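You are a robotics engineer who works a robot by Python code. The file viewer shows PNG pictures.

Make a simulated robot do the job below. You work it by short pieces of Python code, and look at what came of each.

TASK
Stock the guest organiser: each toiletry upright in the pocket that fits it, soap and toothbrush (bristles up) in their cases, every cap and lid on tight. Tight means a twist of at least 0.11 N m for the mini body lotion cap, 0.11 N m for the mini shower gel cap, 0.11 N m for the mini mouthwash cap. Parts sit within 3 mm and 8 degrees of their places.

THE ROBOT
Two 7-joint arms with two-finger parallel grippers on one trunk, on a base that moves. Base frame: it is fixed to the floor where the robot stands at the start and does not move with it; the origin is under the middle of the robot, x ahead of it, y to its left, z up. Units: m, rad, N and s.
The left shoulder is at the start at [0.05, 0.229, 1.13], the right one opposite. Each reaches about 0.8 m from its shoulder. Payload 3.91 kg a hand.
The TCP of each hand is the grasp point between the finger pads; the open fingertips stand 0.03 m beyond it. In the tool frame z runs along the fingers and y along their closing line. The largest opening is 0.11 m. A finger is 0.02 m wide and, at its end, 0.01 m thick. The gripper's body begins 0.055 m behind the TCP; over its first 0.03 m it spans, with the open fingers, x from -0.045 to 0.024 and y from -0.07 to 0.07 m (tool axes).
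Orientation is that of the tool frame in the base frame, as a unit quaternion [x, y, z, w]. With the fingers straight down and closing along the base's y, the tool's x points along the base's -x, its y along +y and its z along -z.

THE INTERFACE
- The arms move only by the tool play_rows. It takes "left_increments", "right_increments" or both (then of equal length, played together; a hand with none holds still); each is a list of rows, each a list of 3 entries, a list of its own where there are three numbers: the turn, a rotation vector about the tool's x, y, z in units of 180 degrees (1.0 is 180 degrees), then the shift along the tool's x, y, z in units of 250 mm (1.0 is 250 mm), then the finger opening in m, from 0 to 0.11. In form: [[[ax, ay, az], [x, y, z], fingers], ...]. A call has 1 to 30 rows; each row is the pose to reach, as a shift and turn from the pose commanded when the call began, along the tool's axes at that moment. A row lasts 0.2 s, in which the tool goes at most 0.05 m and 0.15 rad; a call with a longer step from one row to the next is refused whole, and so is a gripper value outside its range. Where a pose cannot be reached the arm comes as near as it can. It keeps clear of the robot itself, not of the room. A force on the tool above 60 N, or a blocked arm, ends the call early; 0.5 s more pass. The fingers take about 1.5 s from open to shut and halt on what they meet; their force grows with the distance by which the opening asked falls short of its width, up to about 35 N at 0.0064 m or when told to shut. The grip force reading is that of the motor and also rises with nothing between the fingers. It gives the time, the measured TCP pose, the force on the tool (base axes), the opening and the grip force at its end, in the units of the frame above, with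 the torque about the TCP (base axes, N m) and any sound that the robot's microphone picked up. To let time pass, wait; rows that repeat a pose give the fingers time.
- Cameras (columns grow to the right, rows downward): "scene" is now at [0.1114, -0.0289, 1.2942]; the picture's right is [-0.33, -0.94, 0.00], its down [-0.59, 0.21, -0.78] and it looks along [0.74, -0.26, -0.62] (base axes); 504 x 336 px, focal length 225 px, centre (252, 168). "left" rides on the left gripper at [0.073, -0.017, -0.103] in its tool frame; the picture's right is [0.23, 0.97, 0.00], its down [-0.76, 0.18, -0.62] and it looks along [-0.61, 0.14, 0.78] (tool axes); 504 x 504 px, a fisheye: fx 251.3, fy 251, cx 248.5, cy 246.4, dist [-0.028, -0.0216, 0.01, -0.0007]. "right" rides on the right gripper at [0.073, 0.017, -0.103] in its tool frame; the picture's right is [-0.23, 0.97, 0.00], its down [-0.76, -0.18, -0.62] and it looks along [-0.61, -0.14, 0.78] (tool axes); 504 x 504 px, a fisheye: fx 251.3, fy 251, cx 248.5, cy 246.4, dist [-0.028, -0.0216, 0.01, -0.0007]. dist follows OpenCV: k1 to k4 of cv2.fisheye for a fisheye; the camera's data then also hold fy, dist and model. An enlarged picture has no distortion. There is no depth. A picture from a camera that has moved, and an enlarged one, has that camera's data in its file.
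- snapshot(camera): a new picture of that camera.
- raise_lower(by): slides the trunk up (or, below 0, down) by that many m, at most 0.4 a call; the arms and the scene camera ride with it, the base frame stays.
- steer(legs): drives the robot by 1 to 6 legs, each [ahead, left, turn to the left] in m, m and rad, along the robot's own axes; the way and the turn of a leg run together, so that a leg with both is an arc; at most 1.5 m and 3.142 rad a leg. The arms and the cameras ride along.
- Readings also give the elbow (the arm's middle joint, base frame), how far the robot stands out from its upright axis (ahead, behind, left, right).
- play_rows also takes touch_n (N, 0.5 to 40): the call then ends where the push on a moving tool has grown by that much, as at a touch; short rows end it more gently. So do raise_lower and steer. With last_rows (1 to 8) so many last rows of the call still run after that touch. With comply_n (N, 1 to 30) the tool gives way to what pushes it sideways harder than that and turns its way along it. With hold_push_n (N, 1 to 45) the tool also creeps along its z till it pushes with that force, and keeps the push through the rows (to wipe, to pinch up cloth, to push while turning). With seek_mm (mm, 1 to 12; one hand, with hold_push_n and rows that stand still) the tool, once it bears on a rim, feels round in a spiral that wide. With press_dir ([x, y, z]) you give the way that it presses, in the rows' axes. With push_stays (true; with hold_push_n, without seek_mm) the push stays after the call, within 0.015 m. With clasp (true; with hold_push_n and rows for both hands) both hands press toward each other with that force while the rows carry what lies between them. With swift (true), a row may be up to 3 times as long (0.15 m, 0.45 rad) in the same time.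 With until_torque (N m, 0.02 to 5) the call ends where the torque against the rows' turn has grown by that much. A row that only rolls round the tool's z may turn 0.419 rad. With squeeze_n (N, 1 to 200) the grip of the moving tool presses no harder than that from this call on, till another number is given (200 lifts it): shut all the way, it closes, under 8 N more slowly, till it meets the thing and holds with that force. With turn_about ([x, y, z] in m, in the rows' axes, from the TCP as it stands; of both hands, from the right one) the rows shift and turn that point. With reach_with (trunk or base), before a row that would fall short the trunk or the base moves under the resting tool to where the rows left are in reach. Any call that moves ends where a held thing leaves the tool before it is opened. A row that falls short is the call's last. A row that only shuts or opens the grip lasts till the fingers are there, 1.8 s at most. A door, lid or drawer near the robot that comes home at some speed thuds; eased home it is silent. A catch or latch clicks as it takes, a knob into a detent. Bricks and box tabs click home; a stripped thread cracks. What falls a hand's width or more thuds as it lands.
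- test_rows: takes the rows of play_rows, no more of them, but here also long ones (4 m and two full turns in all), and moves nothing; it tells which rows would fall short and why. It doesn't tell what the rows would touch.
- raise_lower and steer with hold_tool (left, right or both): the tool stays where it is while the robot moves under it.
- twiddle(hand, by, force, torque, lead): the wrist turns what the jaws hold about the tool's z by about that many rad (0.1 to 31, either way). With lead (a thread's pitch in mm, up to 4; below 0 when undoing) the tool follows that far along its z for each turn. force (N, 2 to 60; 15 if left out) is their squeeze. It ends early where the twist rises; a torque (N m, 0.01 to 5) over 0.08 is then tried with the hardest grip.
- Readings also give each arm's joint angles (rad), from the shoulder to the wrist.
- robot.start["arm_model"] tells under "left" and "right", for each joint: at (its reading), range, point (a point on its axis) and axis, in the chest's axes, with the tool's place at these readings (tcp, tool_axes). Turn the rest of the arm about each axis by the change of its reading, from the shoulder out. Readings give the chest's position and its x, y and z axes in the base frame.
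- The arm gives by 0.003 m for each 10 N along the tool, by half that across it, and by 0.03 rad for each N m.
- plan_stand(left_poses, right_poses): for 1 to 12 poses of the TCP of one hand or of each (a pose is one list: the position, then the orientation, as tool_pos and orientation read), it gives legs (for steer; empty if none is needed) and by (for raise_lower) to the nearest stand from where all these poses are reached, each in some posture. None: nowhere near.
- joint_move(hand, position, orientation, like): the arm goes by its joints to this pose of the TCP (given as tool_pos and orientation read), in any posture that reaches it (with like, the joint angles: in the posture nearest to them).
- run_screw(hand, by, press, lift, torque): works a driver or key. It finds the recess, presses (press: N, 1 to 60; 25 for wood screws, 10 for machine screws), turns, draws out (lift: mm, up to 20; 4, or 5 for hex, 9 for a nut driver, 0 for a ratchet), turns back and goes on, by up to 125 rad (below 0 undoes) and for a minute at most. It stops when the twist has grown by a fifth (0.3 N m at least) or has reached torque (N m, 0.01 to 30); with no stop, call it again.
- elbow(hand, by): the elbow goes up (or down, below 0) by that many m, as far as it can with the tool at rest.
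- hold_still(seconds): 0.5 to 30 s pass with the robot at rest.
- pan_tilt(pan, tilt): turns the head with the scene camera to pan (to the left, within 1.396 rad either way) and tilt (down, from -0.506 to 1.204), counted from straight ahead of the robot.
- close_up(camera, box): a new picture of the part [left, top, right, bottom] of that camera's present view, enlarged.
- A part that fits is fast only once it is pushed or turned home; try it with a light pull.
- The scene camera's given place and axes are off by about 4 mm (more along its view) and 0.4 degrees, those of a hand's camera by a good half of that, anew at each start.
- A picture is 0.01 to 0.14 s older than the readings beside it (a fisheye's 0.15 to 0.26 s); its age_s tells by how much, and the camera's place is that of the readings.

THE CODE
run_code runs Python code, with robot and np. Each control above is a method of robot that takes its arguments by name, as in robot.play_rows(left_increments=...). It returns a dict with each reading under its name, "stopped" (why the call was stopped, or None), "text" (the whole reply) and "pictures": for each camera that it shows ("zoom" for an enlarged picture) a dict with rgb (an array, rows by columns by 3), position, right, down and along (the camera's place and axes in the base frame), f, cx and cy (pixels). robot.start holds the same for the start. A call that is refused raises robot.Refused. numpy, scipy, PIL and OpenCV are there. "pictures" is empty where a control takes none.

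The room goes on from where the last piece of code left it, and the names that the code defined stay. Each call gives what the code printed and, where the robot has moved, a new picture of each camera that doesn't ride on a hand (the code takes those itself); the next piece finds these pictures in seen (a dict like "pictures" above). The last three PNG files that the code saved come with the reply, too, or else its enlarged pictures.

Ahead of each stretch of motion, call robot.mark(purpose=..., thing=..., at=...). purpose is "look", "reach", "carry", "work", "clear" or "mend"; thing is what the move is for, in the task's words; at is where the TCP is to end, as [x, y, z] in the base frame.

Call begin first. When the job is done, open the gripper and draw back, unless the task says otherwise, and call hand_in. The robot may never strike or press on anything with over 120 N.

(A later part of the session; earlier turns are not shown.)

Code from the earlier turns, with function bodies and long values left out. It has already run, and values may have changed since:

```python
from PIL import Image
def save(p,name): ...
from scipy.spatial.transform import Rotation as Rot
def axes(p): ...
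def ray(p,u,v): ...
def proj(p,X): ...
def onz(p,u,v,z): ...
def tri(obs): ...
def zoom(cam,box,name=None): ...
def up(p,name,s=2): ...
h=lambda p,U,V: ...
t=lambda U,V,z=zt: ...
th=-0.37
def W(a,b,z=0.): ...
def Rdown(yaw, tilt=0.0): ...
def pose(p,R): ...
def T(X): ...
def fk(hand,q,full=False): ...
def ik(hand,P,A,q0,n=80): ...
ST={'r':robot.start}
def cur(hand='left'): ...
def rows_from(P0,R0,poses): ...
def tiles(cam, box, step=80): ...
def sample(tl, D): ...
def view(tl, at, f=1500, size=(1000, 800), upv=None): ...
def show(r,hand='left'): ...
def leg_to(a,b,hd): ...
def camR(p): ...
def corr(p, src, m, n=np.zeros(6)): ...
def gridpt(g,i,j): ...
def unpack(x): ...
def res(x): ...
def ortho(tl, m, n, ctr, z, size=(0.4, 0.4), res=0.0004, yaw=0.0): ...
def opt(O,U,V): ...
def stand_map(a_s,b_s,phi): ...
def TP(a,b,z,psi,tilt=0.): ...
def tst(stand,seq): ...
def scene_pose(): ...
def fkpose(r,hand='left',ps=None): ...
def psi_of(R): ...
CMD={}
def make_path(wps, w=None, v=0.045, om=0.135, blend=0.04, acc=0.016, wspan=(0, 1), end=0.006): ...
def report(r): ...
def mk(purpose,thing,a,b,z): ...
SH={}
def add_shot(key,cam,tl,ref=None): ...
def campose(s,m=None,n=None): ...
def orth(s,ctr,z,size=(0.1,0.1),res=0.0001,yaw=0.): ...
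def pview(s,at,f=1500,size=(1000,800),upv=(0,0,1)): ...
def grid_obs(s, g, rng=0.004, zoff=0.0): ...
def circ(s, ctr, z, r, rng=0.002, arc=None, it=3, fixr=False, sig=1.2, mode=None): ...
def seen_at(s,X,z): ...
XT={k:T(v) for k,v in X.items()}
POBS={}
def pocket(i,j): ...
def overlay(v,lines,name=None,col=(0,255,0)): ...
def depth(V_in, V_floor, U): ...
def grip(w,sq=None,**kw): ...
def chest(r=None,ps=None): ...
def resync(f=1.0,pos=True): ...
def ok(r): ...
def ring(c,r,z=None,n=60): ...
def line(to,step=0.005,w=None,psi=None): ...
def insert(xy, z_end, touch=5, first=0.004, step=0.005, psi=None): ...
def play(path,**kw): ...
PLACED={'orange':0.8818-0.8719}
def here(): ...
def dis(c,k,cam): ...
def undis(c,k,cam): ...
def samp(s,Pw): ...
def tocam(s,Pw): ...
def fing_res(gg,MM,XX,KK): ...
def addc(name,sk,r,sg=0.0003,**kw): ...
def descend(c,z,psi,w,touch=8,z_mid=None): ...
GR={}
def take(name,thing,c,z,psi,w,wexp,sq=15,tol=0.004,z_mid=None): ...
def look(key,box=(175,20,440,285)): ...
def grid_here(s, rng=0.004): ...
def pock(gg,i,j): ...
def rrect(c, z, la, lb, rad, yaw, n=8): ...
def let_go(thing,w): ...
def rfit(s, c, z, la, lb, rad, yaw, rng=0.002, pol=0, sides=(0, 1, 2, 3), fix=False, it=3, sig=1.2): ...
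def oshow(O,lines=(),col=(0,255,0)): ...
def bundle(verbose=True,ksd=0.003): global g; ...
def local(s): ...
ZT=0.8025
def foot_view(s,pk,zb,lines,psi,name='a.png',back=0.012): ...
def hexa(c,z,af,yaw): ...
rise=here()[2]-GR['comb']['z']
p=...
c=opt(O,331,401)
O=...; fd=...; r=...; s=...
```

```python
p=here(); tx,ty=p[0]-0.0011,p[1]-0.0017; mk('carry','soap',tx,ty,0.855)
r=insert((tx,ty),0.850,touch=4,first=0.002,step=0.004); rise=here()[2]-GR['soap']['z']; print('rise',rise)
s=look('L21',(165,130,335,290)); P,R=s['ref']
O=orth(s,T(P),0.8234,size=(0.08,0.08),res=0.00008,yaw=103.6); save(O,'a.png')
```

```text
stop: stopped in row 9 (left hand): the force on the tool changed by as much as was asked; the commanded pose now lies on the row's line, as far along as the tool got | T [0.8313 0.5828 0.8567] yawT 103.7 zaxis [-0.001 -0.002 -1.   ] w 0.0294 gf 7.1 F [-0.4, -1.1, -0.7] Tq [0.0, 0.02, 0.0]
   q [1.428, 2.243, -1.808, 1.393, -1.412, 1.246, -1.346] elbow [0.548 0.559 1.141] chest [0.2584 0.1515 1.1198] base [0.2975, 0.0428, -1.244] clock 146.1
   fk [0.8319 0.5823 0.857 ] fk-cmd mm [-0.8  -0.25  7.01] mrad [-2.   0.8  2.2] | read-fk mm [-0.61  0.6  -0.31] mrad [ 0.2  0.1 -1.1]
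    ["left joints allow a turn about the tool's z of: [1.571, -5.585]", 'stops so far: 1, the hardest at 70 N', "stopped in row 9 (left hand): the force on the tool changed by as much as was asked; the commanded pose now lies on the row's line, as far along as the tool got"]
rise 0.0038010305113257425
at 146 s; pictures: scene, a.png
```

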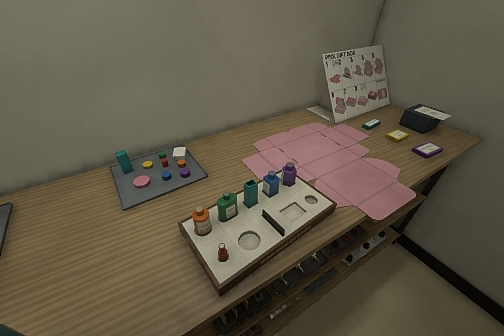

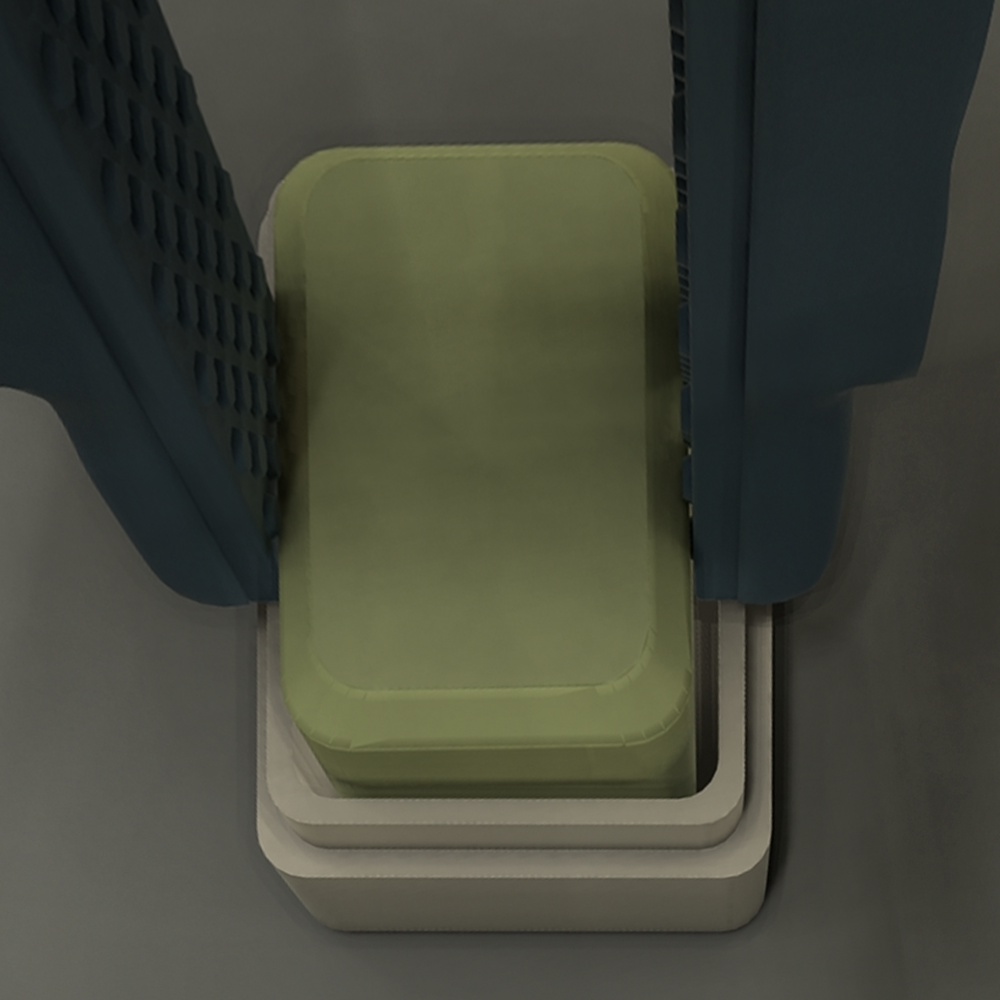

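```python
r=let_go('soap',0.056)
c=opt(O,505.5,500); print(c)
mk('reach','soap case',c[0],c[1],0.8425)
r=play(line((c[0]+0.0004,c[1],0.8428),0.005),touch_n=6)
if ok(r):
    r=grip(0.0,12); GR['dish']=dict(P=ST['fk'][0].copy(),R=ST['fk'][1],z=T(ST['fk'][0])[2])
    if abs(r['left_width']-0.0415)<0.002:
        pk=pocket(3,1)+[-0.0005,-0.0005,0]; mk('carry','soap case',pk[0],pk[1],0.882)
        r=play(make_path([(c[0],c[1],0.895,103.6),(0.80,0.17,0.958,99),(0.70,-0.08,0.968,96),(pk[0],pk[1],0.96,94.8),(pk[0],pk[1],0.882,94.8)],blend=[0.03,0.12,0.08,0.035],v=0.04))
        if ok(r):
            s=look('L22',(60,60,340,290)); P,R=s['ref']; gg=grid_here(s); pk=pock(gg,3,1); print('pocket',pk,'tool',T(P))
            zb=ZT+T(P)[2]-GR['dish']['z']
            foot_view(s,pk,zb,[rrect(pk,pk[2],0.0618,0.0476,0.005,94.8),rrect(pk,zb,0.056,0.042,0.004,94.8)],94.8,back=0.018)
```

```text
stop: None | T [0.8312 0.5828 0.8566] yawT 103.7 zaxis [-0.001 -0.002 -1.   ] w 0.0559 gf 0.0 F [0.5, -0.7, 0.0] Tq [-0.02, 0.02, 0.03]
   q [1.428, 2.243, -1.808, 1.393, -1.412, 1.246, -1.346] elbow [0.548 0.559 1.141] chest [0.2584 0.1515 1.1198] base [0.2975, 0.0428, -1.244] clock 146.7
   fk [0.8319 0.5822 0.8569] fk-cmd mm [-0.84 -0.26 -0.06] mrad [-2.1  0.9  2.2] | read-fk mm [-0.67  0.57 -0.35] mrad [ 0.3  0.1 -1.2]
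    ["left joints allow a turn about the tool's z of: [1.571, -5.585]", 'stops so far: 1, the hardest at 70 N']
[0.8323 0.5824 0.8234]
stop: None | T [0.8317 0.5828 0.8431] yawT 103.7 zaxis [-0.002 -0.004 -1.   ] w 0.0559 gf 0.1 F [0.0, 0.2, 0.7] Tq [0.0, -0.01, 0.0]
   q [1.443, 2.231, -1.855, 1.379, -1.41, 1.211, -1.349] elbow [0.55  0.559 1.136] chest [0.2585 0.1515 1.1198] base [0.2975, 0.0428, -1.244] clock 147.6
   fk [0.8314 0.5834 0.843 ] fk-cmd mm [-1.28  1.08  0.2 ] mrad [-1.4  1.2  5. ] | read-fk mm [ 0.29 -0.63  0.1 ] mrad [-2.1  0.6 -4. ]
    ["left joints allow a turn about the tool's z of: [1.571, -5.585]", 'stops so far: 1, the hardest at 70 N']
stop: None | T [0.8318 0.5827 0.8432] yawT 103.7 zaxis [-0.002 -0.004 -1.   ] w 0.0414 gf 10.7 F [-1.1, 0.5, 0.9] Tq [0.0, -0.03, -0.02]
   q [1.443, 2.231, -1.855, 1.379, -1.41, 1.211, -1.351] elbow [0.55  0.559 1.136] chest [0.2585 0.1515 1.1198] base [0.2975, 0.0428, -1.244] clock 149.2
   fk [0.8314 0.5834 0.8431] fk-cmd mm [-1.32  1.07  0.28] mrad [-1.4  1.1  3. ] | read-fk mm [ 0.36 -0.71  0.12] mrad [-2.2  0.7 -2. ]
    ["left joints allow a turn about the tool's z of: [1.571, -5.585]", 'stops so far: 1, the hardest at 70 N']
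stop: None | T [ 0.6211 -0.2202  0.882 ] yawT 95.1 zaxis [-0.    -0.004 -1.   ] w 0.0414 gf 9.5 F [0.0, 0.7, -1.0] Tq [0.0, 0.0, 0.0]
   q [1.382, 0.264, -1.44, 1.326, -1.768, 1.6, 0.438] elbow [0.706 0.07  1.064] chest [0.2585 0.15   1.1206] base [0.2974, 0.0428, -1.244] clock 154.8
   fk [ 0.6214 -0.2193  0.8819] fk-cmd mm [ 1.02 -0.49 -0.13] mrad [-3.6  0.9  5.8] | read-fk mm [-0.37 -0.94  0.13] mrad [-0.8 -0.5 -0.6]
    ["left joints allow a turn about the tool's z of: [3.316, -2.618]", 'stops so far: 1, the hardest at 70 N']
grid here: n 14 6 shift mm [-0.29 -0.53 -3.32] yaw 4.87 rms mm 0.086
pocket [ 0.6207 -0.2189  0.8313] tool [ 0.6214 -0.2193  0.8819]
at 155 s; pictures: scene, a.png
```

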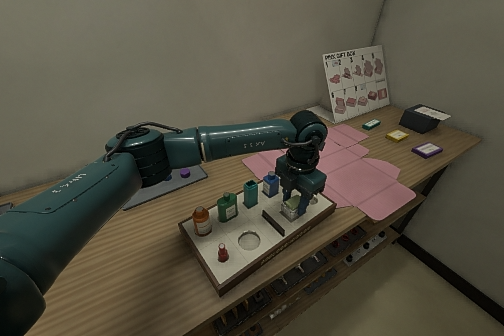

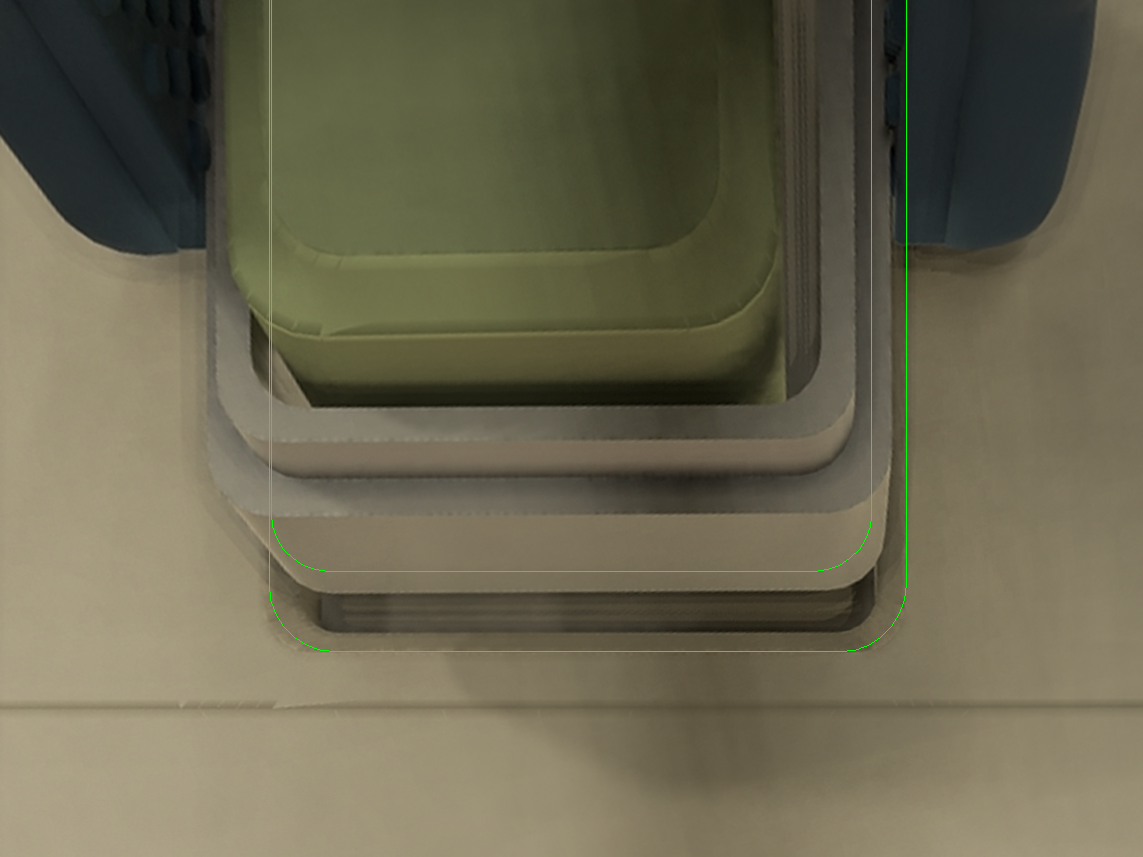

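```python
p=here(); tx,ty=p[0]-0.0005,p[1]+0.0004; mk('carry','soap case',tx,ty,0.866)
r=insert((tx,ty),0.859,touch=6,first=0.002,step=0.004,psi=94.6); rise=here()[2]-GR['dish']['z']; print('rise',rise)
if r['stopped'] and abs(rise-0.0228)<0.002:
    PLACED['dish']=rise
    r=let_go('soap case',0.056)
    c=XT['yel']; p=here()
    mk('reach','eye balm jar',c[0],c[1],0.896)
    r=play(make_path([(p[0],p[1],0.965,94.8),(0.81,0.17,0.96,93),(c[0],c[1],0.896,92)],w=0.048,blend=[0.025,0.2],wspan=(0.2,1)))
    s=look('L23',(150,120,340,285))
    o=addc('yel','L23',0.0108,rng=0.003)
    O=orth(s,o[0],0.826,size=(0.08,0.07),res=0.0001,yaw=92); save(O,'a.png')
```

```text
stop: stopped in row 6 (left hand): the force on the tool changed by as much as was asked; the commanded pose now lies on the row's line, as far along as the tool got | T [ 0.6208 -0.2187  0.8694] yawT 94.5 zaxis [ 0.001 -0.003 -1.   ] w 0.0414 gf 9.5 F [0.1, 0.3, -0.8] Tq [0.0, 0.01, -0.02]
   q [1.363, 0.264, -1.452, 1.326, -1.782, 1.58, 0.429] elbow [0.707 0.071 1.06 ] chest [0.2585 0.15   1.1206] base [0.2974, 0.0428, -1.244] clock 156.6
   fk [ 0.6201 -0.2181  0.8695] fk-cmd mm [ 0.23  0.25 10.46] mrad [-3.   0.1 -1.8] | read-fk mm [ 0.66 -0.57 -0.06] mrad [ 0.3 -0.7  0.5]
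    ["left joints allow a turn about the tool's z of: [3.316, -2.618]", 'stops so far: 1, the hardest at 70 N', "stopped in row 6 (left hand): the force on the tool changed by as much as was asked; the commanded pose now lies on the row's line, as far along as the tool got"]
rise 0.026373567364150197
at 157 s; pictures: scene
```

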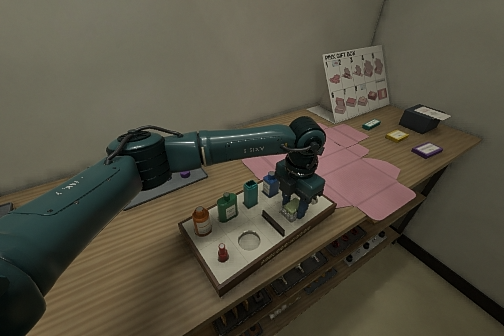

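```python
s=look('L22b',(60,60,340,290)); P,R=s['ref']; gg=grid_here(s); pk=pock(gg,3,1); print('pocket',pk,'tool',T(P))
zb=ZT+T(P)[2]-GR['dish']['z']
foot_view(s,pk,0.8338,[],94.8,back=0.018)
sS=add_shot('S3','S',tiles('scene',[250,175,334,231])); sR=add_shot('R3','R',tiles('right',[380,130,464,214]))
save(pview(sS,(0.62,-0.22,0.84),f=5000,size=(900,700)),'b.png'); save(pview(sR,(0.62,-0.22,0.84),f=4000,size=(900,700)),'c.png')
```

```text
grid here: n 13 5 shift mm [-0.84 -0.11  0.54] yaw 4.75 rms mm 0.019
pocket [ 0.62   -0.2184  0.8352] tool [ 0.6201 -0.2181  0.8695]
at 157 s; pictures: a.png, b.png, c.png
```

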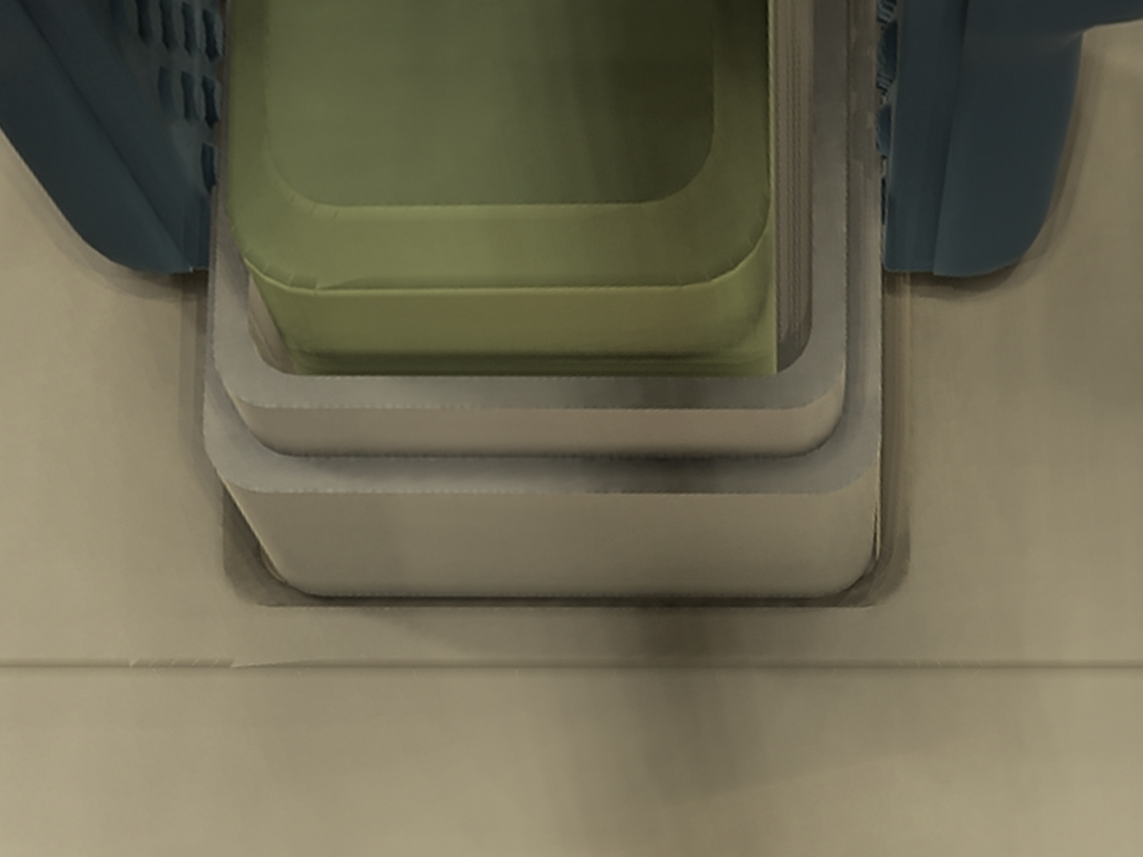

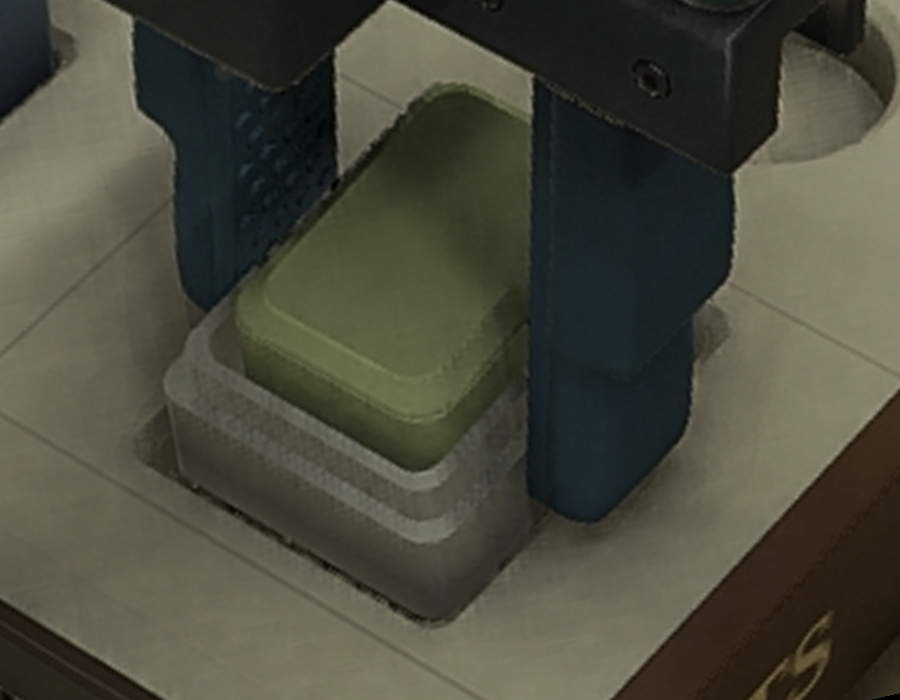

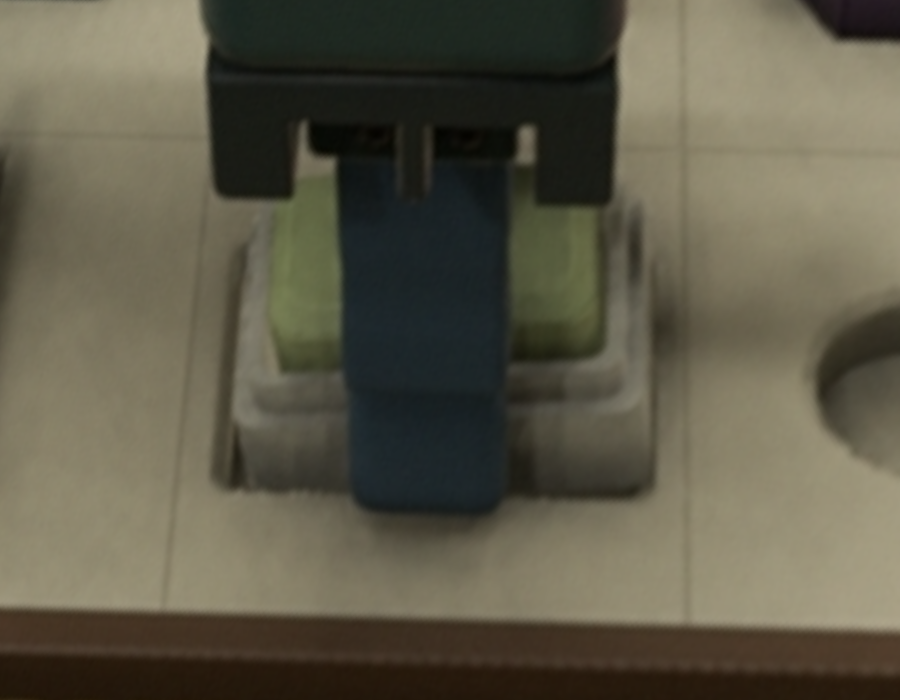

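```python
p=here(); tx,ty=p[0]-0.0002,p[1]+0.0018; mk('carry','soap case',tx,ty,0.866)
r=insert((tx,ty),0.860,touch=7,first=-0.0003,step=0.002); rise=here()[2]-GR['dish']['z']; print('rise',rise)
s=look('L22c',(160,120,340,290)); P,R=s['ref']
foot_view(s,pk,0.8338,[],94.8,back=0.018)
sR=add_shot('R3','R',tiles('right',[380,130,464,214])); save(pview(sR,(0.62,-0.22,0.84),f=4000,size=(900,700)),'c.png')
```

```text
stop: stopped in row 6 (left hand): the force on the tool changed by as much as was asked; the commanded pose now lies on the row's line, as far along as the tool got | T [ 0.6203 -0.2184  0.8663] yawT 94.5 zaxis [ 0.001 -0.003 -1.   ] w 0.0414 gf 10.1 F [0.0, 0.4, 0.8] Tq [0.03, -0.03, 0.04]
   q [1.358, 0.265, -1.456, 1.328, -1.785, 1.574, 0.429] elbow [0.707 0.072 1.057] chest [0.2584 0.1501 1.1205] base [0.2975, 0.0428, -1.244] clock 158.4
   fk [ 0.6195 -0.2174  0.8661] fk-cmd mm [-0.22 -0.82  6.05] mrad [-3.   0.2 -3.5] | read-fk mm [ 0.85 -0.95  0.25] mrad [ 0.2 -0.8  2.2]
    ["left joints allow a turn about the tool's z of: [3.316, -2.618]", 'stops so far: 1, the hardest at 70 N', "stopped in row 6 (left hand): the force on the tool changed by as much as was asked; the commanded pose now lies on the row's line, as far along as the tool got"]
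rise 0.02297104424663554
at 158 s; pictures: scene, a.png, c.png
```

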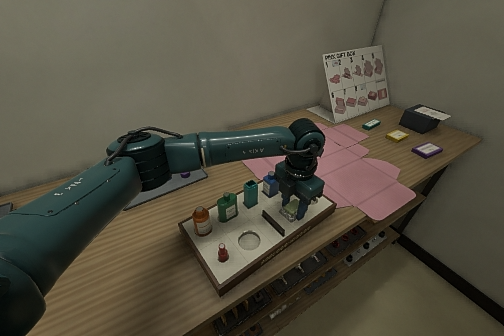

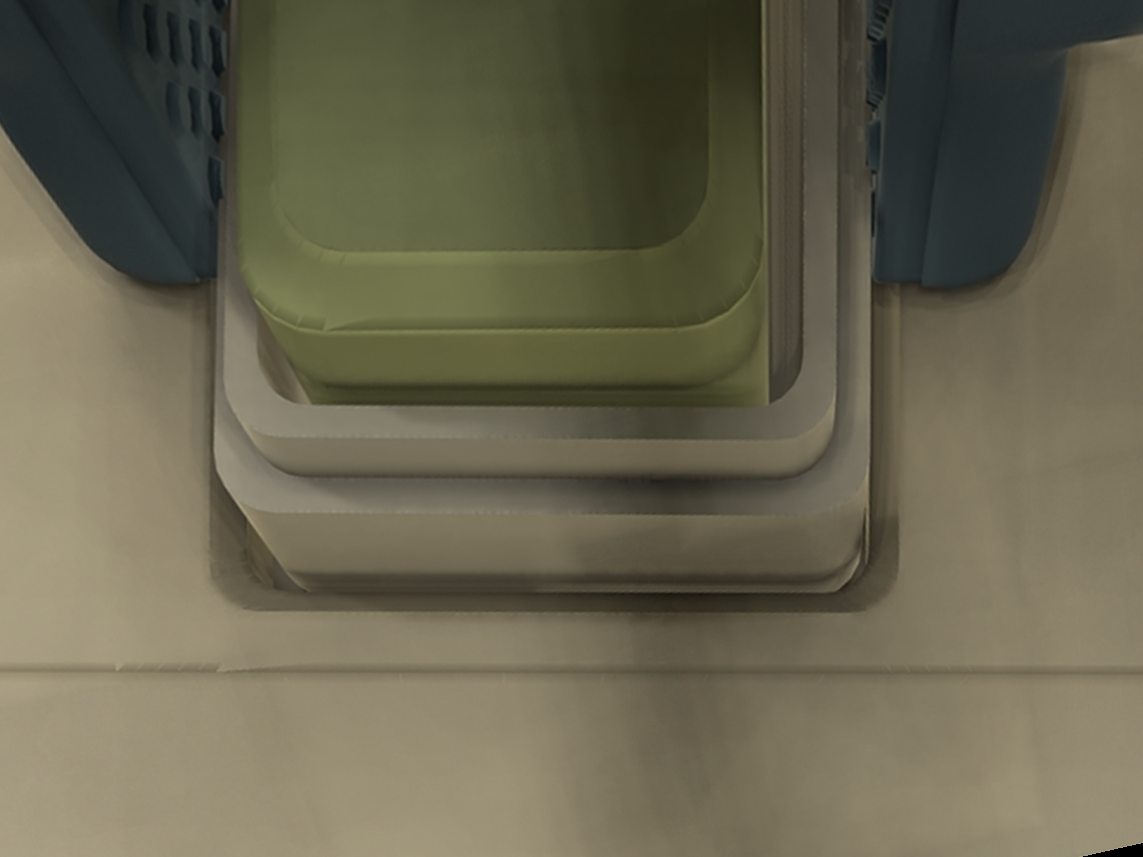

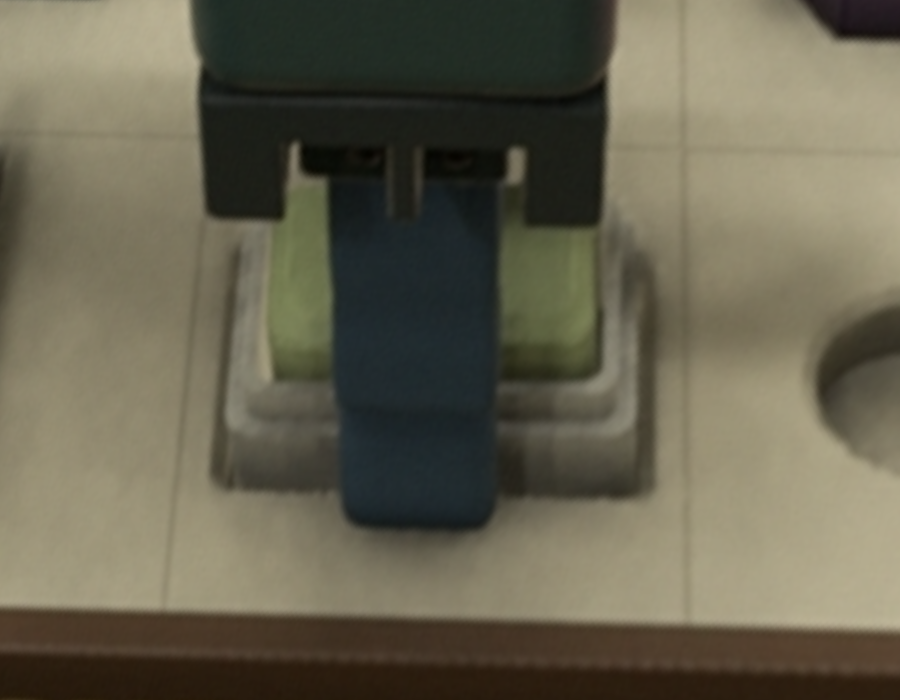

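```python
PLACED['dish']=rise
r=let_go('soap case',0.056)
c=XT['yel']; p=here()
mk('reach','eye balm jar',c[0],c[1],0.896)
r=play(make_path([(p[0],p[1],0.965,94.8),(0.81,0.17,0.96,93),(c[0],c[1],0.896,92)],w=0.048,blend=[0.025,0.2],wspan=(0.2,1)))
s=look('L23',(150,120,340,285))
o=addc('yel','L23',0.0108,rng=0.003)
O=orth(s,o[0],0.826,size=(0.08,0.07),res=0.0001,yaw=92); save(O,'a.png')
```

```text
stop: None | T [ 0.6203 -0.2184  0.8662] yawT 94.5 zaxis [ 0.001 -0.003 -1.   ] w 0.0565 gf 0.0 F [0.5, -0.2, 0.6] Tq [0.02, 0.03, 0.0]
   q [1.358, 0.267, -1.456, 1.328, -1.785, 1.574, 0.429] elbow [0.707 0.072 1.057] chest [0.2585 0.15   1.1206] base [0.2975, 0.0428, -1.244] clock 159.1
   fk [ 0.6206 -0.2171  0.8659] fk-cmd mm [ 0.9  -0.49 -0.11] mrad [-2.6 -0.1 -1.5] | read-fk mm [-0.27 -1.28  0.25] mrad [-0.1 -0.6  0.2]
    ["left joints allow a turn about the tool's z of: [3.316, -2.618]", 'stops so far: 1, the hardest at 70 N']
stop: None | T [0.8931 0.6424 0.8949] yawT 92.0 zaxis [ 0.002 -0.001 -1.   ] w 0.0477 gf 0.0 F [0.0, -0.3, -0.5] Tq [-0.02, 0.02, 0.0]
   q [1.428, 1.991, -1.733, 0.822, -1.325, 1.396, -1.861] elbow [0.621 0.531 1.129] chest [0.2577 0.1505 1.1191] base [0.2974, 0.0428, -1.244] clock 164.4
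   fk [0.8947 0.6419 0.8953] fk-cmd mm [-0.69 -0.51 -0.75] mrad [-0.  -2.5 -2.4] | read-fk mm [-1.62  0.54 -0.35] mrad [-1.1  0.8  2. ]
    ["left joints allow a turn about the tool's z of: [1.047, -4.887]", 'stops so far: 1, the hardest at 70 N']
yel L23 (array([0.8955, 0.6414, 0.8382]), np.float64(0.010819654675548981), 0.020358888581519397, 1.0)
at 164 s; pictures: scene, a.png
```

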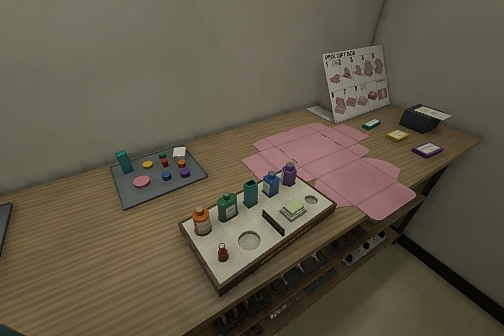

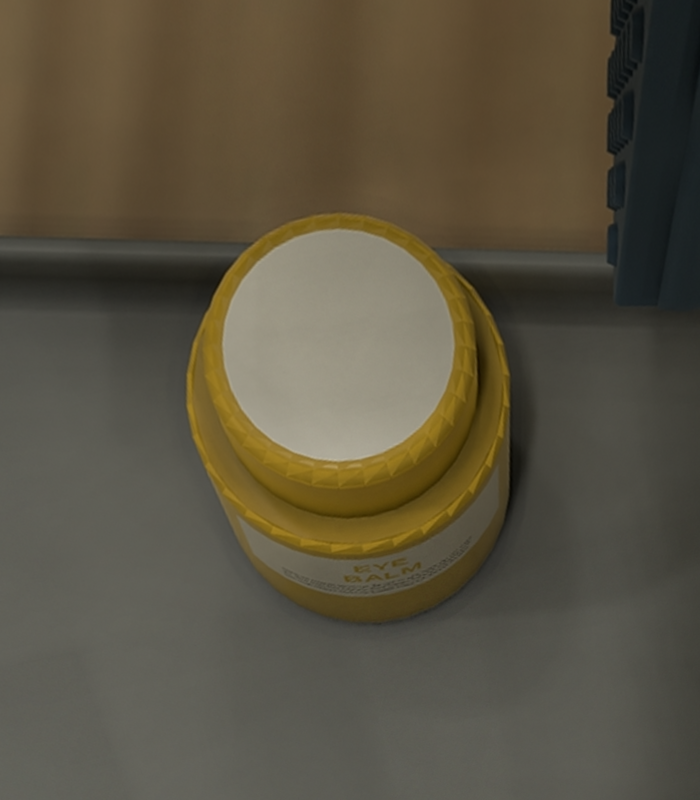

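```python
c=o[0]
if take('yel','eye balm jar',c,0.8475,92,0.047,0.032,sq=12):
    pk=pocket(4,1)+[-0.0008,0.0003,0]; mk('carry','eye balm jar',pk[0],pk[1],0.886)
    r=play(make_path([(c[0],c[1],0.895,92),(0.82,0.17,0.96,93),(0.70,-0.13,0.972,94),(pk[0],pk[1],0.965,94.8),(pk[0],pk[1],0.886,94.8)],blend=[0.03,0.12,0.08,0.035]))
    if ok(r):
        s=look('L24',(100,90,340,290)); P,R=s['ref']; print('tool',T(P))
        zb=ZT+T(P)[2]-GR['yel']['z']
        zt_=c[2]+T(P)[2]-GR['yel']['z']; o=circ(s,T(P),zt_,0.0108,mode='sat'); print('neck',o)
        pk=pocket(4,1)
        foot_view(s,pk,zb,[ring(pk,0.0186),ring(pk,0.016,zb)],94.8,back=0.006)
        sR=add_shot('R4','R',tiles('right',[360,150,444,234])); save(pview(sR,(0.627,-0.288,0.845),f=5000,size=(700,600)),'c.png')
```

```text
stop: None | T [0.8956 0.6403 0.8471] yawT 92.1 zaxis [ 0.002 -0.001 -1.   ] w 0.0477 gf 0.1 F [0.1, -1.0, 0.4] Tq [-0.01, -0.02, -0.03]
   q [1.581, 1.953, -1.972, 0.773, -1.286, 1.297, -1.883] elbow [0.628 0.526 1.112] chest [0.258  0.1505 1.1208] base [0.2975, 0.0428, -1.244] clock 166.7
   fk [0.8949 0.6414 0.8465] fk-cmd mm [-0.66  0.04 -1.03] mrad [ 0.6 -0.7 -1. ] | read-fk mm [ 0.69 -1.17  0.63] mrad [-1.7 -0.9  2.3]
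    ["left joints allow a turn about the tool's z of: [1.047, -5.061]", 'stops so far: 1, the hardest at 70 N']
stop: None | T [0.8952 0.6407 0.8471] yawT 92.1 zaxis [ 0.001  0.002 -1.   ] w 0.0311 gf 9.8 F [-0.5, -0.5, 0.2] Tq [-0.01, 0.03, 0.02]
   q [1.581, 1.953, -1.972, 0.773, -1.286, 1.295, -1.883] elbow [0.628 0.526 1.112] chest [0.258  0.1504 1.1207] base [0.2975, 0.0428, -1.244] clock 168.4
   fk [0.8952 0.6415 0.8465] fk-cmd mm [-0.32  0.08 -1.03] mrad [ 1.4 -2.7 -1. ] | read-fk mm [-0.02 -0.81  0.63] mrad [0.2 1.6 2.3]
    ["left joints allow a turn about the tool's z of: [1.047, -5.061]", 'stops so far: 1, the hardest at 70 N']
stop: None | T [ 0.6274 -0.2877  0.8846] yawT 95.1 zaxis [-0.003  0.002 -1.   ] w 0.0311 gf 9.8 F [1.2, 1.1, -0.3] Tq [-0.03, -0.01, 0.0]
   q [1.415, -0.002, -1.419, 0.843, -1.785, 1.583, 0.223] elbow [0.647 0.012 1.075] chest [0.2582 0.1509 1.1213] base [0.2975, 0.0428, -1.244] clock 174.2
   fk [ 0.626  -0.2873  0.8848] fk-cmd mm [ 0.07  0.49 -1.22] mrad [4.5 2.7 5.3] | read-fk mm [ 1.36 -0.41 -0.18] mrad [-2.3  0.7 -0.1]
    ["left joints allow a turn about the tool's z of: [3.142, -2.793]", 'stops so far: 1, the hardest at 70 N']
tool [ 0.626  -0.2873  0.8848]
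neck (array([ 0.6261, -0.2885,  0.8766]), np.float64(0.010896749119705364), 0.01979421631886445, 0.9444444444444444)
at 174 s; pictures: scene, a.png, c.png
```

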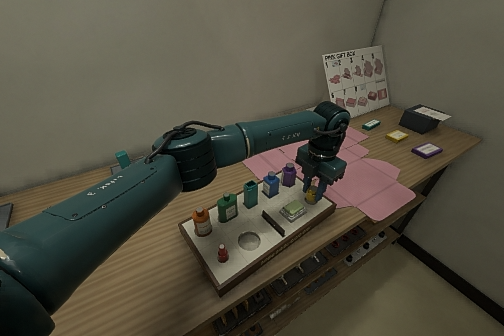

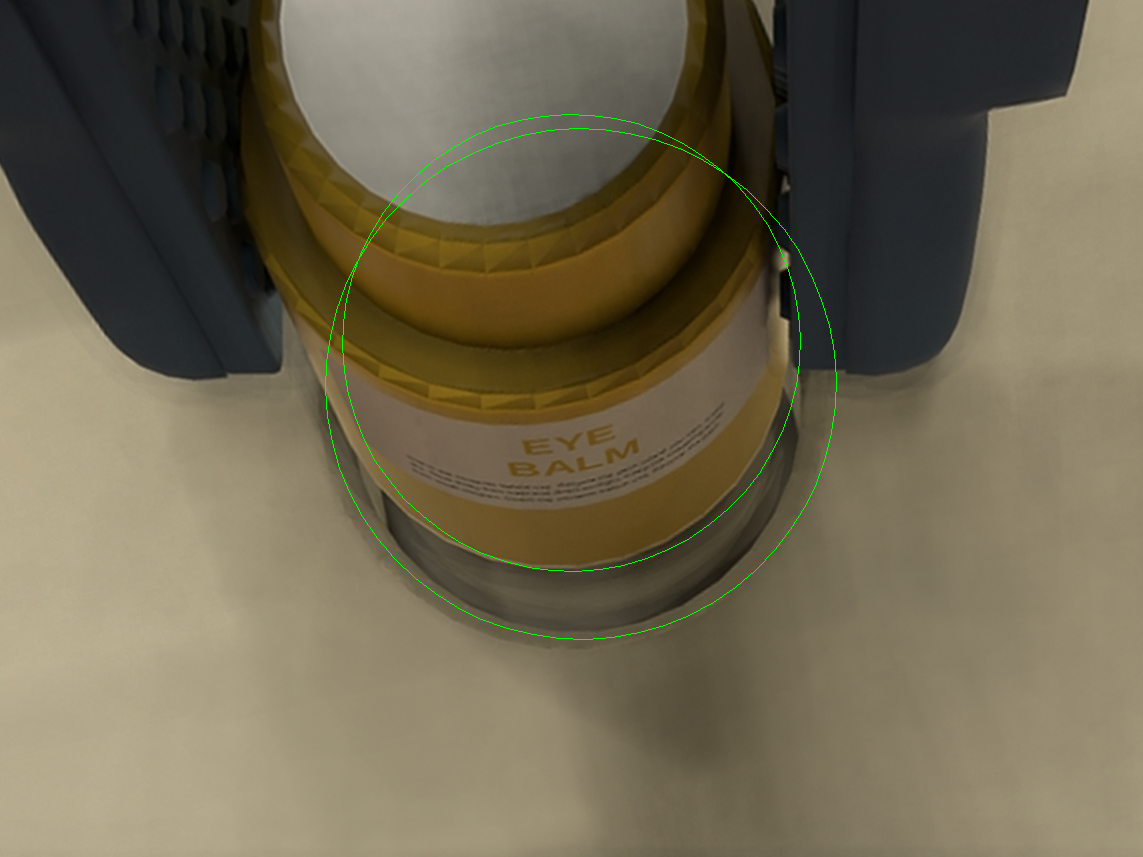

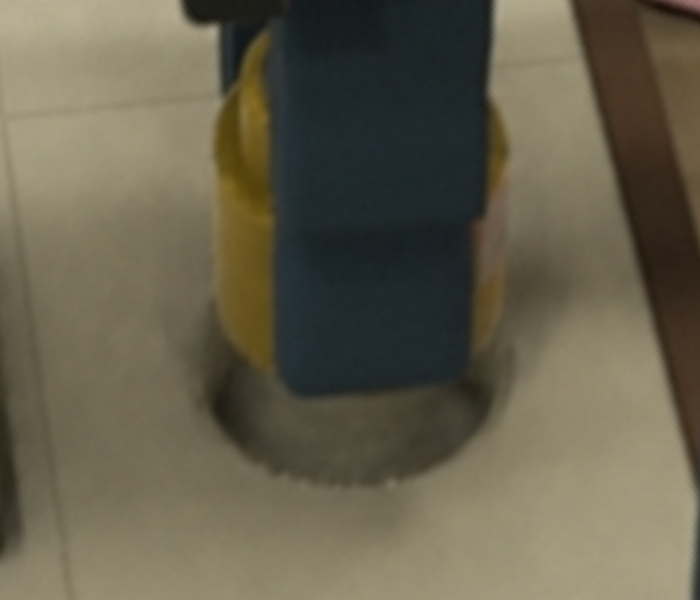

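```python
p=here(); tx,ty=p[0],p[1]+0.0003; mk('carry','eye balm jar',tx,ty,0.866)
r=insert((tx,ty),0.860,touch=7,first=0.002,step=0.004); rise=here()[2]-GR['yel']['z']; print('rise',rise)
sR=add_shot('R4','R',tiles('right',[360,150,444,234])); save(pview(sR,(0.627,-0.288,0.845),f=5000,size=(700,600)),'c.png')
```

```text
stop: stopped in row 8 (left hand): the force on the tool changed by as much as was asked; the commanded pose now lies on the row's line, as far along as the tool got | T [ 0.6251 -0.2882  0.8657] yawT 95.1 zaxis [-0.003 -0.001 -1.   ] w 0.0311 gf 9.7 F [-0.2, 0.4, 0.9] Tq [0.0, 0.0, -0.01]
   q [1.388, -0.009, -1.435, 0.826, -1.796, 1.548, 0.215] elbow [0.642 0.011 1.068] chest [0.2581 0.1509 1.1212] base [0.2974, 0.0428, -1.244] clock 176.4
   fk [ 0.6255 -0.2879  0.8662] fk-cmd mm [-0.48 -0.46  6.25] mrad [1.8 1.6 4.2] | read-fk mm [-0.38 -0.22 -0.55] mrad [-2.5  1.1  1. ]
    ["left joints allow a turn about the tool's z of: [3.142, -2.793]", 'stops so far: 1, the hardest at 70 N', "stopped in row 8 (left hand): the force on the tool changed by as much as was asked; the commanded pose now lies on the row's line, as far along as the tool got"]
rise 0.019777710836982543
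at 176 s; pictures: scene, c.png
```

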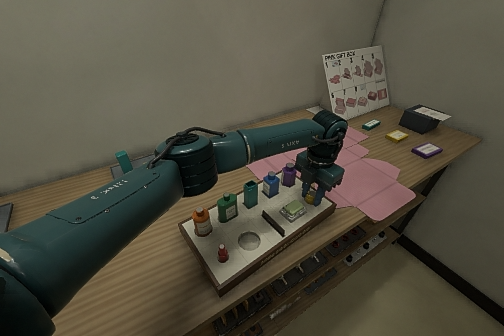

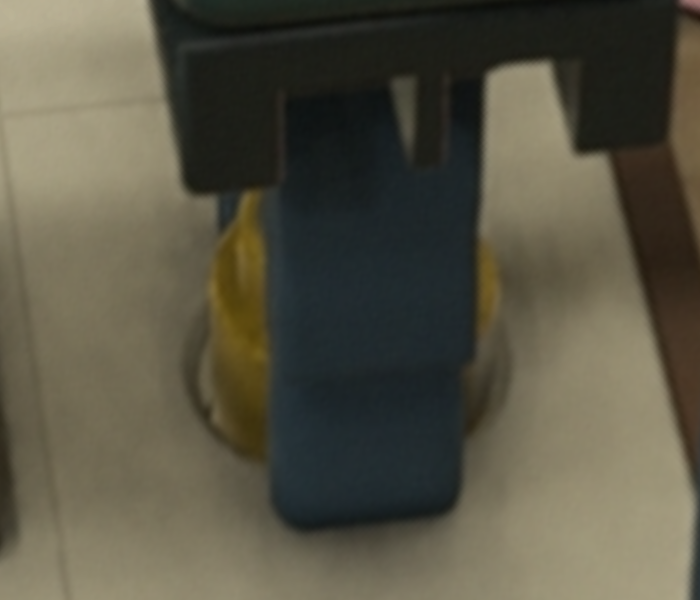

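```python
PLACED['yel']=rise
o1=circ(SH['L3'],(1.047,0.558),0.838,0.0184,mode='sat',rng=0.003); print(o1)
vp=pview(SH['S1'],(1.048,0.558,0.83),f=5000,size=(600,500)); save(vp,'a.png')
def tst2(stand,seq):
    base,hd,mp=stand_map(*stand); P0,R0=CMD['P'],CMD['R']
    return robot.test_rows(left_increments=rows_from(P0,R0,[mp(*TP(*s))+(0.05,) for s in seq]))['text'][:260]
stA2=(0.53,0.28,75); stB=(0.53,0.16,75); print(T(stand_map(*stA2)[0]),T(stand_map(*stB)[0]))
pre=[(0.85,0.0,1.0,50),(0.86,0.25,1.0,45)]
print('pink',tst2(stA2,pre+[(1.048,0.558,0.92,35),(1.048,0.558,0.847,35),(1.048,0.558,0.94,35),(0.85,0.2,0.97,40),(0.609,-0.079,0.96,40),(0.609,-0.079,0.866,40)]))
for n_,pk,ps in (('c_pink',pocket(1,1),40),('c_red',pocket(0,1),40),('c_orange',pocket(0,0),40),('c_yel',pocket(4,1),40)):
    c=XT[n_]; print(n_,tst2(stA2,pre+[(c[0],c[1],0.9,ps),(c[0],c[1],0.836,ps),(c[0],c[1],0.95,ps),(pk[0],pk[1],0.97,40),(pk[0],pk[1],0.87,40)]))
pre=[(0.85,-0.1,1.0,50)]
for n_,pk,ps in (('c_green',pocket(1,0),10),('c_white',pocket(3,1),10),('c_purple',pocket(4,0),40),('c_teal',pocket(2,0),10),('brush',pocket(2,0),90)):
    c=XT[n_]; print(n_,tst2(stB,pre+[(c[0],c[1],0.99,ps),(c[0],c[1],0.836 if n_!='brush' else 0.92,ps),(c[0],c[1],0.99,ps),(pk[0],pk[1],1.06,40),(pk[0],pk[1],0.9,40)]))
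```

```text
(array([1.0472, 0.5605, 0.838 ]), np.float64(0.01842145875264495), 0.050992814445772576, 1.0)
[0.2959 0.269  0.    ] [0.2959 0.149  0.    ]
pink every row is in reach
c_pink every row is in reach
c_red every row is in reach
c_orange every row is in reach
c_yel every row is in reach
c_green every row is in reach
c_white every row is in reach
c_purple every row is in reach
c_teal every row is in reach
brush every row is in reach
at 176 s; pictures: scene, a.png
```

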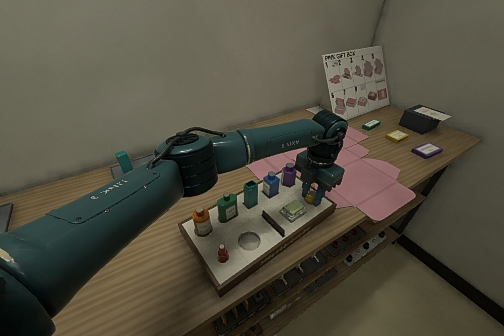

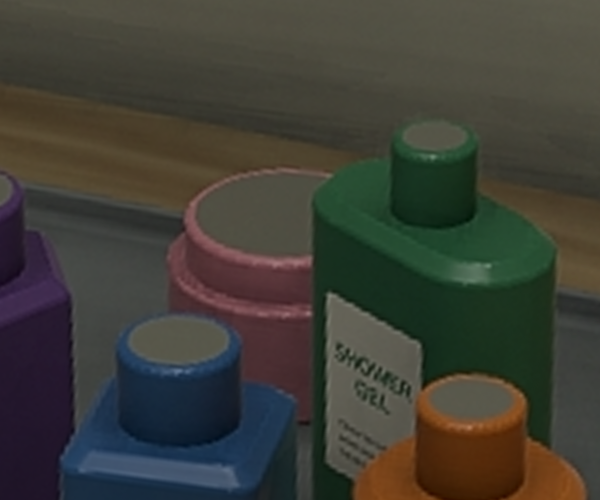

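```python
r=let_go('eye balm jar',0.047); p=here()
mk('reach','pink jar',1.047,0.5605,0.90)
r=play(make_path([(p[0],p[1],0.975,94.8),(0.78,0.0,1.0,78),(0.80,0.28,1.0,62)],w=0.066,blend=[0.025,0.15],wspan=(0.2,1)))
def drive(stand):
    base,hd,_=stand_map(*stand); c0,R0=chest(); h0=R0.as_euler('zyx')[0]; D=base[:2]-c0[:2]; d=hd-h0
    c_,s_=np.cos(-h0-d/2),np.sin(-h0-d/2); v=np.array([c_*D[0]-s_*D[1],s_*D[0]+c_*D[1]])/np.sinc(d/2/np.pi)
    r=robot.steer(legs=[[float(v[0]),float(v[1]),float(d)]]); ST['r']=r; c1,R1=chest()
    dR=Rot.from_euler('z',R1.as_euler('zyx')[0]-h0); z=CMD['P'][2]; CMD['P']=c1+dR.apply(CMD['P']-c0); CMD['P'][2]=z+c1[2]-c0[2]; CMD['R']=dR*CMD['R']; CMD['psi']=psi_of(CMD['R'])
    report(r); print('base',T(c1),np.degrees(R1.as_euler('zyx')[0]-th)); return r
if ok(r):
    r=drive(stA2)
```

```text
stop: None | T [ 0.6246 -0.2882  0.8657] yawT 94.9 zaxis [ 0.001  0.002 -1.   ] w 0.0468 gf 0.0 F [-1.4, 0.3, 3.0] Tq [-0.06, -0.02, 0.01]
   q [1.388, -0.009, -1.436, 0.827, -1.798, 1.546, 0.215] elbow [0.642 0.011 1.068] chest [0.258  0.151  1.1213] base [0.2974, 0.0428, -1.244] clock 177.0
   fk [ 0.6255 -0.2882  0.8663] fk-cmd mm [-0.43 -0.74  0.09] mrad [-0.1 -0.9  3.1] | read-fk mm [-0.93 -0.03 -0.64] mrad [ 1.8 -0.2 -0.6]
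    ["left joints allow a turn about the tool's z of: [3.142, -2.793]", 'stops so far: 1, the hardest at 70 N']
stop: None | T [0.8008 0.2804 0.9993] yawT 62.1 zaxis [-0.003  0.    -1.   ] w 0.0659 gf 0.1 F [0.6, -0.1, 0.4] Tq [0.08, 0.0, -0.03]
   q [1.449, 1.946, -1.248, 2.082, -1.428, 1.735, -1.031] elbow [0.632 0.521 1.141] chest [0.2587 0.1502 1.1197] base [0.2975, 0.0428, -1.244] clock 181.3
   fk [0.8007 0.2799 0.9987] fk-cmd mm [ 0.7  -0.06 -1.28] mrad [3.8 2.4 1.3] | read-fk mm [0.11 0.42 0.58] mrad [-3.6  0.4 -0.3]
    ["left joints allow a turn about the tool's z of: [1.92, -4.014]", 'stops so far: 1, the hardest at 70 N']
stop: stopped in leg 1: the robot was blocked (the scanner: something stands in the base's way); the commanded pose is now the measured one | T [0.8281 0.2189 0.9985] yawT 49.4 zaxis [-0.002  0.003 -1.   ] w 0.0659 gf 0.0 F [0.5, -1.1, 0.0] Tq [0.01, 0.03, -0.02]
   q [1.449, 1.946, -1.246, 2.082, -1.426, 1.737, -1.03] elbow [0.716 0.494 1.14 ] chest [0.2705 0.2128 1.1203] base [0.3302, 0.105, -1.463] clock 185.7
   fk [0.8281 0.2199 0.9993] fk-cmd mm [ 0.37 -0.16 -0.69] mrad [4.2 2.5 1.9] | read-fk mm [-0.02 -1.08 -0.81] mrad [-0.9 -0.2 -1.1]
    ['stops so far: 2, the hardest at 70 N', "stopped in leg 1: the robot was blocked (the scanner: something stands in the base's way); the commanded pose is now the measured one"]
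base [0.2708 0.2123 1.1202] -62.59374916849402
at 186 s; pictures: scene
```

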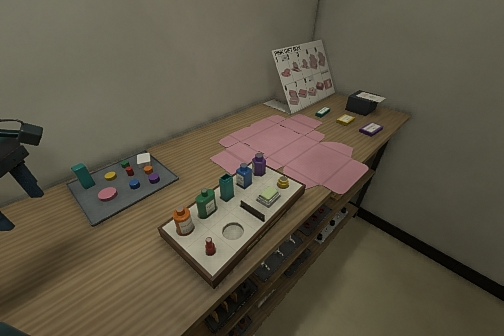

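```python
print(r['text'])
pR=robot.snapshot(camera='right')['pictures']['right']; up(pR,'a.png')
pL=robot.snapshot(camera='left')['pictures']['left']; up(pL,'b.png')
zz=zoom('right',[310,0,450,120]); up(zz,'c.png')
```

```text
clock: 185.7
left_tool_pos: [0.8512, -0.0954, 0.9985]
left_orientation: [-0.244, 0.97, 0.002, 0.0]
left_ft_force: [0.5, -1.1, 0.0]
left_ft_torque: [0.01, 0.03, -0.02]
left_width: 0.0659
left_gripper_force: 0.0
left_joint angles: [1.449, 1.946, -1.246, 2.082, -1.426, 1.737, -1.03]
left_elbow: [0.8464, 0.2018, 1.1402]
right_tool_pos: [0.0797, -0.3096, 1.1554]
right_orientation: [0.668, 0.744, 0.0, 0.0]
right_ft_force: [0.4, 0.6, 1.1]
right_ft_torque: [-0.01, -0.01, -0.01]
right_width: 0.1101
right_gripper_force: 0.1
right_joint angles: [-0.293, 2.295, 0.648, 1.822, -0.843, 1.607, -2.529]
right_elbow: [-0.1049, -0.0765, 1.3192]
trunk travel left (down, up): [-0.34, 0.163]
robot x, y, heading: [0.3302, 0.105, -1.463]
stands out: [0.428, 0.295, 0.58, 0.528]
chest position: [0.3291, 0.1006, 1.1203]
chest axes: [[0.1081, -0.9941, 0.0], [0.9941, 0.1081, 0.0], [0.0, 0.0, 1.0]]
head pan, tilt: [0.298, 0.67]
stops so far: 2, the hardest at 70 N
stopped in leg 1: the robot was blocked (the scanner: something stands in the base's way); the commanded pose is now the measured one
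at 186 s; pictures: a.png, b.png, c.png
```

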